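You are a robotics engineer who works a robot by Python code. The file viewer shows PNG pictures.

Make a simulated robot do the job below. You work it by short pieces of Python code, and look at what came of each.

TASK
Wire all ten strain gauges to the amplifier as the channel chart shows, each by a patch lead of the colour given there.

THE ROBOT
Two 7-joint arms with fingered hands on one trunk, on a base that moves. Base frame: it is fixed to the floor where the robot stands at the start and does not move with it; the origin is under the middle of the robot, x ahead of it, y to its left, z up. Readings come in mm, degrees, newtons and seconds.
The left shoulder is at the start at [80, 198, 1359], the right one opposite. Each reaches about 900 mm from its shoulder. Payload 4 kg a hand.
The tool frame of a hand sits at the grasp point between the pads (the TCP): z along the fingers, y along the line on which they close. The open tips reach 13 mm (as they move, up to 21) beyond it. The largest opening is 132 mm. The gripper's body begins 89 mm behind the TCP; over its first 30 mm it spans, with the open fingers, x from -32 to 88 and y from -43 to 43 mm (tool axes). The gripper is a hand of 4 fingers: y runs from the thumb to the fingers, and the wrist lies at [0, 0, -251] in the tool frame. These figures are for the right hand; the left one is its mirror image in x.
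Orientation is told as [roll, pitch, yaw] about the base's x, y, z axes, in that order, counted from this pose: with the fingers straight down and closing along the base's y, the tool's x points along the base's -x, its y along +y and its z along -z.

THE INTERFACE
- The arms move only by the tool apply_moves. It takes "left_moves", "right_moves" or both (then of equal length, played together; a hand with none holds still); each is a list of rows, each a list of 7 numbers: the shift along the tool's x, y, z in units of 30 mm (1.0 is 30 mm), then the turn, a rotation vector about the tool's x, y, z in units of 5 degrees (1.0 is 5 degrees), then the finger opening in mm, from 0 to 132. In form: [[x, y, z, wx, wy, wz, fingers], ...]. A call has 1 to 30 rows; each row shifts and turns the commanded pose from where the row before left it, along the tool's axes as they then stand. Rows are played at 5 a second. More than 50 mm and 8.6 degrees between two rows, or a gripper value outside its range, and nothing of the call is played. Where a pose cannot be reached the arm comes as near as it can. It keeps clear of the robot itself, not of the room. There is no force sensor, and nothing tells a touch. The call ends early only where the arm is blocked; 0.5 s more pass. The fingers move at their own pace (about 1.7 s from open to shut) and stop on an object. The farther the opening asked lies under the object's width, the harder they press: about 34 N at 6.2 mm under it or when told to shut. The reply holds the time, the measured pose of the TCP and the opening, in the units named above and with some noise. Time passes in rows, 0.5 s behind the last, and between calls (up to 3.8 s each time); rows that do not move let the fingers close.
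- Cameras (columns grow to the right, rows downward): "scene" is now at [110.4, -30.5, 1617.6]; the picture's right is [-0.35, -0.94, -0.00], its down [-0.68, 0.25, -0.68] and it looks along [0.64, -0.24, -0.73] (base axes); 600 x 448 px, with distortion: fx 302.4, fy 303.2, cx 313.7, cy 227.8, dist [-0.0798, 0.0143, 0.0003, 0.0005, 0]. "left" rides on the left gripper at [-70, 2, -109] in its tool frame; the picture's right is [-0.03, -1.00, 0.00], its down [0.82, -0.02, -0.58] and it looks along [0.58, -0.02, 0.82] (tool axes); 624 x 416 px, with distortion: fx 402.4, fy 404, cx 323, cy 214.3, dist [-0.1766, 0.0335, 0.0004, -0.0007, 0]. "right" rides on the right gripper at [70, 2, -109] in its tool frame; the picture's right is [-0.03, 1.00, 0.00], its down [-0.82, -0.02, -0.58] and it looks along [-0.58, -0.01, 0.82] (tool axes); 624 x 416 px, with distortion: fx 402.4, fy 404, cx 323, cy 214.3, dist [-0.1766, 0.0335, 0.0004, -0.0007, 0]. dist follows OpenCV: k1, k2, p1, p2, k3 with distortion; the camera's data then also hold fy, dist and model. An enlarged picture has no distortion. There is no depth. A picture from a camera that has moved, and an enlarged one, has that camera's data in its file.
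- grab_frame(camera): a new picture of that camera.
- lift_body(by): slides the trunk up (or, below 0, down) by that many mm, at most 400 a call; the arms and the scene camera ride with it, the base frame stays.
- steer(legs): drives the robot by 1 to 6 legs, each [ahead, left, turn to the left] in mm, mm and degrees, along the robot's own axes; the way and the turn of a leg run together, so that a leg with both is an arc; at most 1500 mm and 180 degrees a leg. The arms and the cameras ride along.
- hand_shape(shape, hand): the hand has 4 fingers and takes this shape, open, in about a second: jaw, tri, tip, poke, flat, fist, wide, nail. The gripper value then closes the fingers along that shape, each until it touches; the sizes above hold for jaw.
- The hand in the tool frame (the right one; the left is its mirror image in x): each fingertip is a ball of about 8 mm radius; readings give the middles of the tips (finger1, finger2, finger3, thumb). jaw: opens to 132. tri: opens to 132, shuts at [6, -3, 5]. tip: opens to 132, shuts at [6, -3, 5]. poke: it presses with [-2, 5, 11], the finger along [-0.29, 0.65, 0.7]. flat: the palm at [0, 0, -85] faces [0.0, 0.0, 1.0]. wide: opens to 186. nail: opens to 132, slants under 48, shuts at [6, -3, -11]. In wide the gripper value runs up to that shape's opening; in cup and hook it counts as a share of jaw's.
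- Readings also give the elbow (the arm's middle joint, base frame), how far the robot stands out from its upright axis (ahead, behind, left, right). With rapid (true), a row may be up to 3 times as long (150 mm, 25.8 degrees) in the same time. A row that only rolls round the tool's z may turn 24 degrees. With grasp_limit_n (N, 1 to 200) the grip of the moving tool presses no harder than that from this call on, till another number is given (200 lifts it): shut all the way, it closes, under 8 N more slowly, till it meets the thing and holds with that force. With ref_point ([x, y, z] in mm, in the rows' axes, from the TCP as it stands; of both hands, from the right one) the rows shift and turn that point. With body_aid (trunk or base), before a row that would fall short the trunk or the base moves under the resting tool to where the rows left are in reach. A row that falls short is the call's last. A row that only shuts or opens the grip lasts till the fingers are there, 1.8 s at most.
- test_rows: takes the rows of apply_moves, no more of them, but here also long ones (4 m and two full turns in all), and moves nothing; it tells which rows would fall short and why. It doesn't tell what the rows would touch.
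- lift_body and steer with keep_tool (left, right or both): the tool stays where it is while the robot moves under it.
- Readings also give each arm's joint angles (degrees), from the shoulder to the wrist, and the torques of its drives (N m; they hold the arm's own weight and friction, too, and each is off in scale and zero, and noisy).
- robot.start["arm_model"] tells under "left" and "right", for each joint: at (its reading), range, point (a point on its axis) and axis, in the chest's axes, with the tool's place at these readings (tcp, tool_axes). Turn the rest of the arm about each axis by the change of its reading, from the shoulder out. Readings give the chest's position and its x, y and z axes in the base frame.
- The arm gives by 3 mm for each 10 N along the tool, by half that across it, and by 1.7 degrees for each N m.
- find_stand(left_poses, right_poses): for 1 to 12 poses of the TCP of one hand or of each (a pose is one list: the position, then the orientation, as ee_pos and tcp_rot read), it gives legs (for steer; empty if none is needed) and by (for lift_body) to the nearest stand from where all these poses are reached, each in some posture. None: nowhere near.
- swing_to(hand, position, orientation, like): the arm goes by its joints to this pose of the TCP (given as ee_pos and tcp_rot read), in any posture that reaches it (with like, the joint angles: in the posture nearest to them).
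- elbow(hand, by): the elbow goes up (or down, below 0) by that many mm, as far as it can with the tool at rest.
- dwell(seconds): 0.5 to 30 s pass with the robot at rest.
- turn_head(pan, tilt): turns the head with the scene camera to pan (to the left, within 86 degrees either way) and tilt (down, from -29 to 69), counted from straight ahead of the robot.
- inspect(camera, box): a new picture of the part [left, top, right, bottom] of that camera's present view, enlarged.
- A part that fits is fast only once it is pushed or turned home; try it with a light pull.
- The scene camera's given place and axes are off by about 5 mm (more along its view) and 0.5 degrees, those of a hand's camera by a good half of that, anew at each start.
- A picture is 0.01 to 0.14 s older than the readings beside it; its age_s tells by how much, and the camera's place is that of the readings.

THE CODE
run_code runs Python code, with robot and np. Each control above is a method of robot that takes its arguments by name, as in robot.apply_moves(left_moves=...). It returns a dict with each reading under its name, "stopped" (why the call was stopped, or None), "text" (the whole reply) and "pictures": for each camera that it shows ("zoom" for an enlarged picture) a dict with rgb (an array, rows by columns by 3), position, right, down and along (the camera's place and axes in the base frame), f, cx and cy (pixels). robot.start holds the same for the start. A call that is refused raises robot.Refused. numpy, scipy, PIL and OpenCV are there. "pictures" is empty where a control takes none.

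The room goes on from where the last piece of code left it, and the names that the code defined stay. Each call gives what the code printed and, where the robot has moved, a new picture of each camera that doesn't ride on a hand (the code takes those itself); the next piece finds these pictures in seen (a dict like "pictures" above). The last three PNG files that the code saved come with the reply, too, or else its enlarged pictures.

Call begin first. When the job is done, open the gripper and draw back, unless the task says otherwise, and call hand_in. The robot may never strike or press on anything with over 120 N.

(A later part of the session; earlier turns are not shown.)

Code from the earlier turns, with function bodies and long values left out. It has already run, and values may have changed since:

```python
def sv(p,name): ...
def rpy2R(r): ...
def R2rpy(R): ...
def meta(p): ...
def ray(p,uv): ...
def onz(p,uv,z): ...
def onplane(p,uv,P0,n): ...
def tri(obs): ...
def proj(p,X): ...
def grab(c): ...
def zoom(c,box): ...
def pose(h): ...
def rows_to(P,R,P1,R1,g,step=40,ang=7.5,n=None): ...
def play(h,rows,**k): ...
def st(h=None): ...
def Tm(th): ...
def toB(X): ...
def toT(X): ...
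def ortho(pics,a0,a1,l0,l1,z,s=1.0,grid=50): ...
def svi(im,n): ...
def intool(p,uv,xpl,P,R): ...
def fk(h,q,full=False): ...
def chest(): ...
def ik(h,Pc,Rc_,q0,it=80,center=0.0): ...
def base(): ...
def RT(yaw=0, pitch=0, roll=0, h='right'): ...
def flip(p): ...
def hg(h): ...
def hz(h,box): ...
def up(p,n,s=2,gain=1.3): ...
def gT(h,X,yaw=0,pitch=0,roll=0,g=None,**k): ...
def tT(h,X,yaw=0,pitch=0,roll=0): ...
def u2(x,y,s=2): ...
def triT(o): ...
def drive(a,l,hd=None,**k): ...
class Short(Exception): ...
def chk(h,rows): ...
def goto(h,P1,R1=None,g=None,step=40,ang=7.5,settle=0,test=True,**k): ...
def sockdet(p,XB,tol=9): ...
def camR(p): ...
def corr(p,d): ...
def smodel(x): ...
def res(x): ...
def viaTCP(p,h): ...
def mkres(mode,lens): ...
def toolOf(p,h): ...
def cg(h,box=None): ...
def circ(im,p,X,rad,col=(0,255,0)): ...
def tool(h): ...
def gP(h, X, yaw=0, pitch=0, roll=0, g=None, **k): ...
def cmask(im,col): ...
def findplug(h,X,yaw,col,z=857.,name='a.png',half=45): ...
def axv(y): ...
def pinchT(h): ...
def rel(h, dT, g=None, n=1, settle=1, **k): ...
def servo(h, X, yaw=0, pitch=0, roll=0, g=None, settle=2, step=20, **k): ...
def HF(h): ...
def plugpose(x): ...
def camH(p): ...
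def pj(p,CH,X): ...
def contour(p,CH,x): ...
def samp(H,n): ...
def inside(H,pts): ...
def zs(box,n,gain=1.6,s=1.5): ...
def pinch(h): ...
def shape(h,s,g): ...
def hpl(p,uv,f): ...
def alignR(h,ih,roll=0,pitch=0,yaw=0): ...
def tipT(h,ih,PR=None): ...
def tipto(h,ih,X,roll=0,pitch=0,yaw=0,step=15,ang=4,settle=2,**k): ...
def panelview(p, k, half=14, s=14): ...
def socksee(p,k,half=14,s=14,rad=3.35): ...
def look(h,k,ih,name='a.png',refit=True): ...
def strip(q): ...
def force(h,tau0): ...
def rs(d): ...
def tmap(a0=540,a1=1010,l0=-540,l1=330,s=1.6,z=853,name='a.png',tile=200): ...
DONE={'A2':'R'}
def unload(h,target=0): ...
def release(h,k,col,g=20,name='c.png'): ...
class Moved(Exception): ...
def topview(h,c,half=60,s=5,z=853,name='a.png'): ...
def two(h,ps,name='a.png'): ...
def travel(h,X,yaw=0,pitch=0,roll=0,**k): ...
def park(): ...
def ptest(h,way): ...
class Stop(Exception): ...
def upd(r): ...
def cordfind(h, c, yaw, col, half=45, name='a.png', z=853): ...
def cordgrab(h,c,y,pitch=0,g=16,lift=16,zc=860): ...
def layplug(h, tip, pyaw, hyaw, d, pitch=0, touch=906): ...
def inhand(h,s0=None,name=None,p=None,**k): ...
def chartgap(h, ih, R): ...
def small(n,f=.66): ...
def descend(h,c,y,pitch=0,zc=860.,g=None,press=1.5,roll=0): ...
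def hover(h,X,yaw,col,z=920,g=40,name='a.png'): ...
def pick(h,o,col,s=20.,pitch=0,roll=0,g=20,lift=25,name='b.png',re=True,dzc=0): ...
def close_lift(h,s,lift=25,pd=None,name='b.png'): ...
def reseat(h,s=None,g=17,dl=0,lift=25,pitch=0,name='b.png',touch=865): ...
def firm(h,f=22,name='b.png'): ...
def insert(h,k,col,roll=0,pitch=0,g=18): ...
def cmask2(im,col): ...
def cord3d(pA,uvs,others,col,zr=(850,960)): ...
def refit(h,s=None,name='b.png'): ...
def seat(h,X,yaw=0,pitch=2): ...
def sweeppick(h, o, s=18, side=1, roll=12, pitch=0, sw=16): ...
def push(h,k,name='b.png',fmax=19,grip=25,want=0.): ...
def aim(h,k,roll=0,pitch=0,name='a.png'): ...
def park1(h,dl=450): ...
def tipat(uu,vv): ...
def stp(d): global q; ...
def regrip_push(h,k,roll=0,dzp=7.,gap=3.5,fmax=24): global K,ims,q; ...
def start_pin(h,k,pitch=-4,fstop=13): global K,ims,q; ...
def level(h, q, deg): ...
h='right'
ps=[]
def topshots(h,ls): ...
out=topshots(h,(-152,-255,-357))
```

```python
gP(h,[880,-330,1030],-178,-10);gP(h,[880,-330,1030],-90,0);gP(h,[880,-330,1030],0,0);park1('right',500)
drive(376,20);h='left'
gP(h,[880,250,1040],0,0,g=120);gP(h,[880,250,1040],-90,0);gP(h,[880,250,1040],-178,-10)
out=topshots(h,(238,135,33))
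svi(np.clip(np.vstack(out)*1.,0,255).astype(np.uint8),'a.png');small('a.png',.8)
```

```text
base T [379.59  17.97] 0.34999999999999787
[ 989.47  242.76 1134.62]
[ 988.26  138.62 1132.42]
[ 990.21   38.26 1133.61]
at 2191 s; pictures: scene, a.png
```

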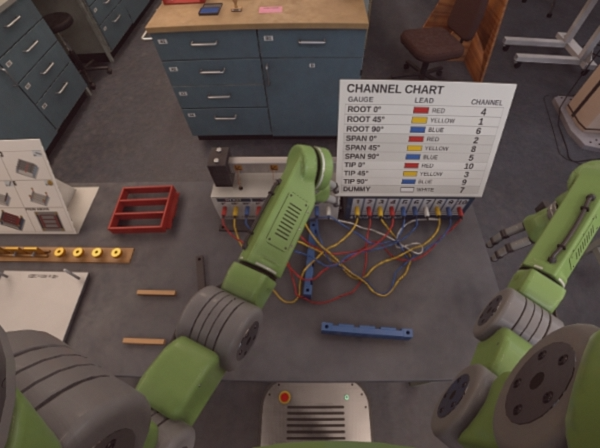

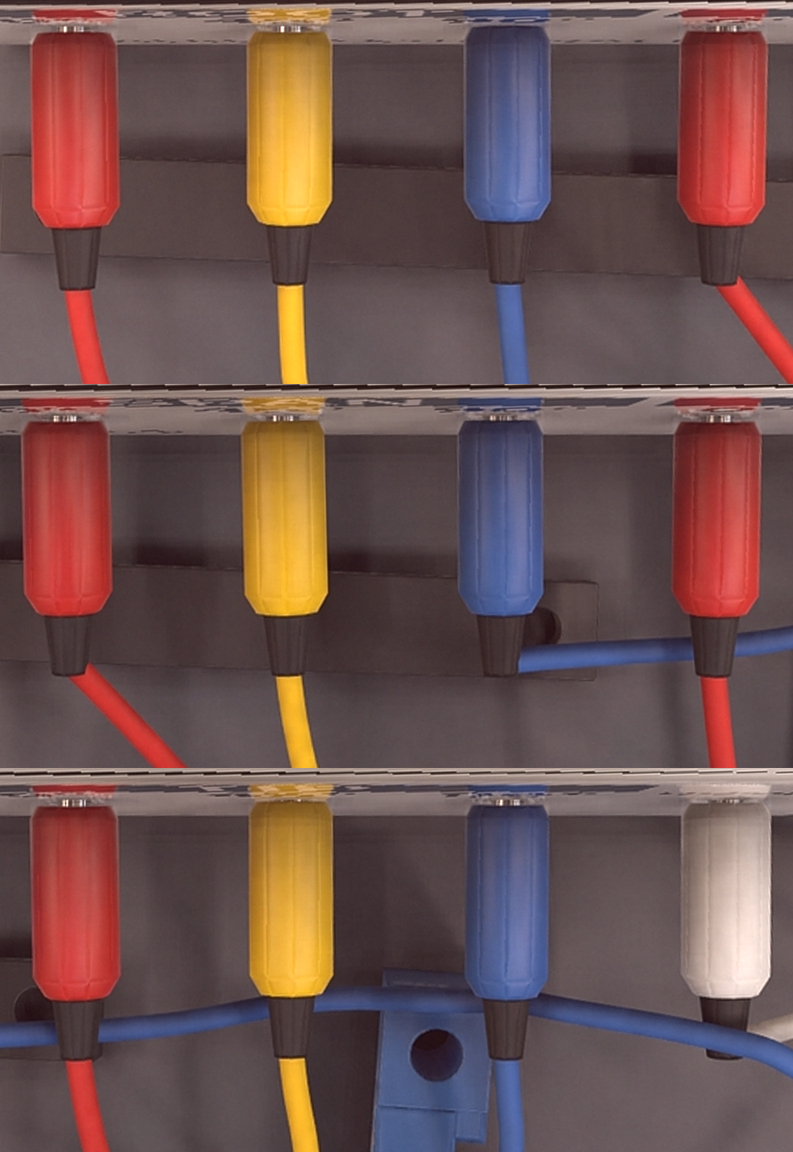

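```python
gP(h,[880,200,1040],-178,-10);gP(h,[880,250,1040],-90,0);gP(h,[880,300,1040],0,0);gP(h,[820,500,1060],0,0)
gP('right',[820,-480,1060],0,0)
drive(130,40);upd(robot.dwell(seconds=3))
tmap(520,1010,-520,720,1.05)
p=grab('scene');uv=proj(p,toB([[1130,-20,1270],[950,-470,900]]));print(uv)
zs([uv[0,0]-10,uv[0,1]-10,uv[1,0]+25,uv[1,1]+5],'b.png',s=1.5,gain=1.3);st()
```

```text
base T [128.32  46.64] -0.5500000000000007
[[334.48  28.44]
 [459.7  168.18]]
left [712.8, 281.5, 1050.6] [-0.1, -0.2, 158.1] g 119.6 q [39.0, -5.4, 69.5, 49.1, 119.1, 148.7, -10.1] elb [429.6, 195.6, 1217.1]
right [349.3, -625.3, 1048.9] [0.1, -0.1, -21.9] g 119.5 q [41.3, -2.2, 66.8, 48.0, 60.0, -147.5, -71.2] elb [211.4, -362.0, 1215.1]
t 2207.3 base [136.7, -2.9, -21.7] chest [141.2, -5.8, 1425.0]
at 2207 s; pictures: scene, a.png, b.png
```

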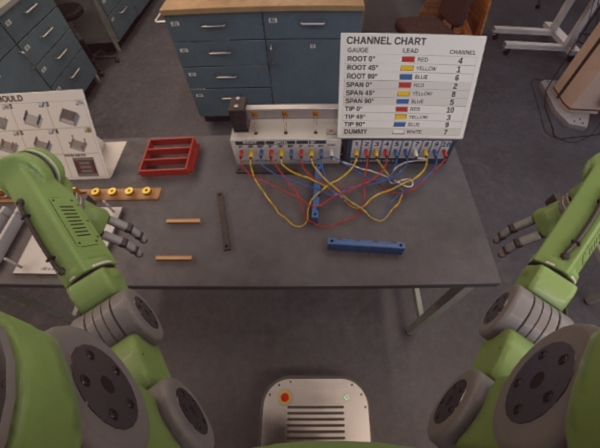

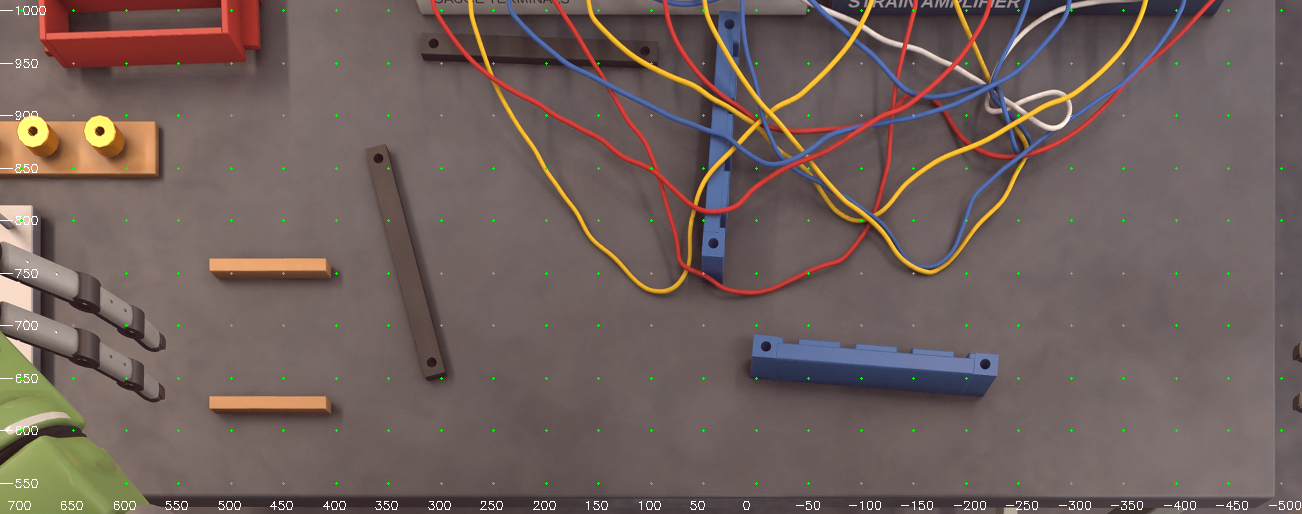

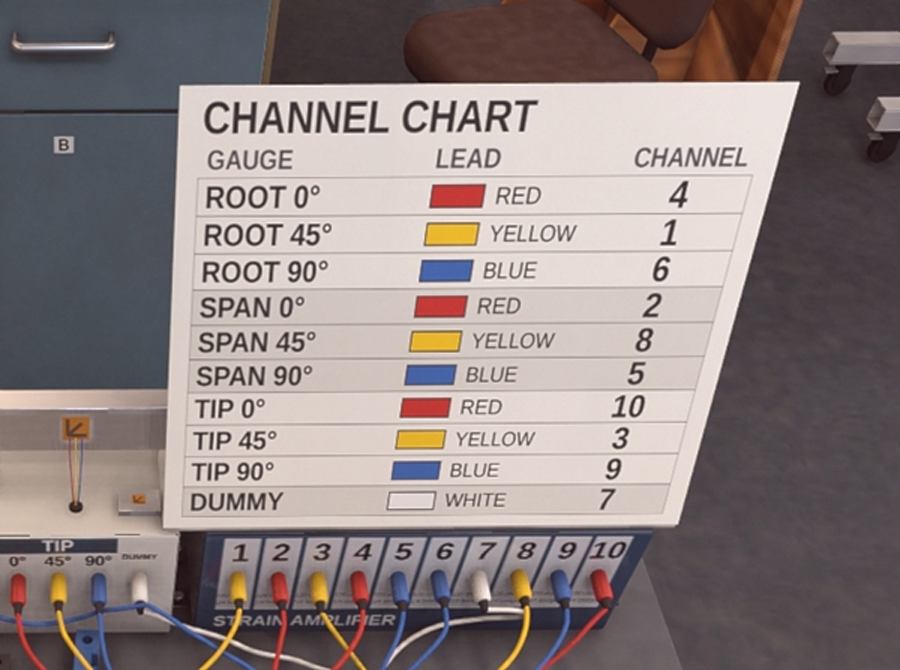

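Request:
hand_in()

```text
Handed in.
```

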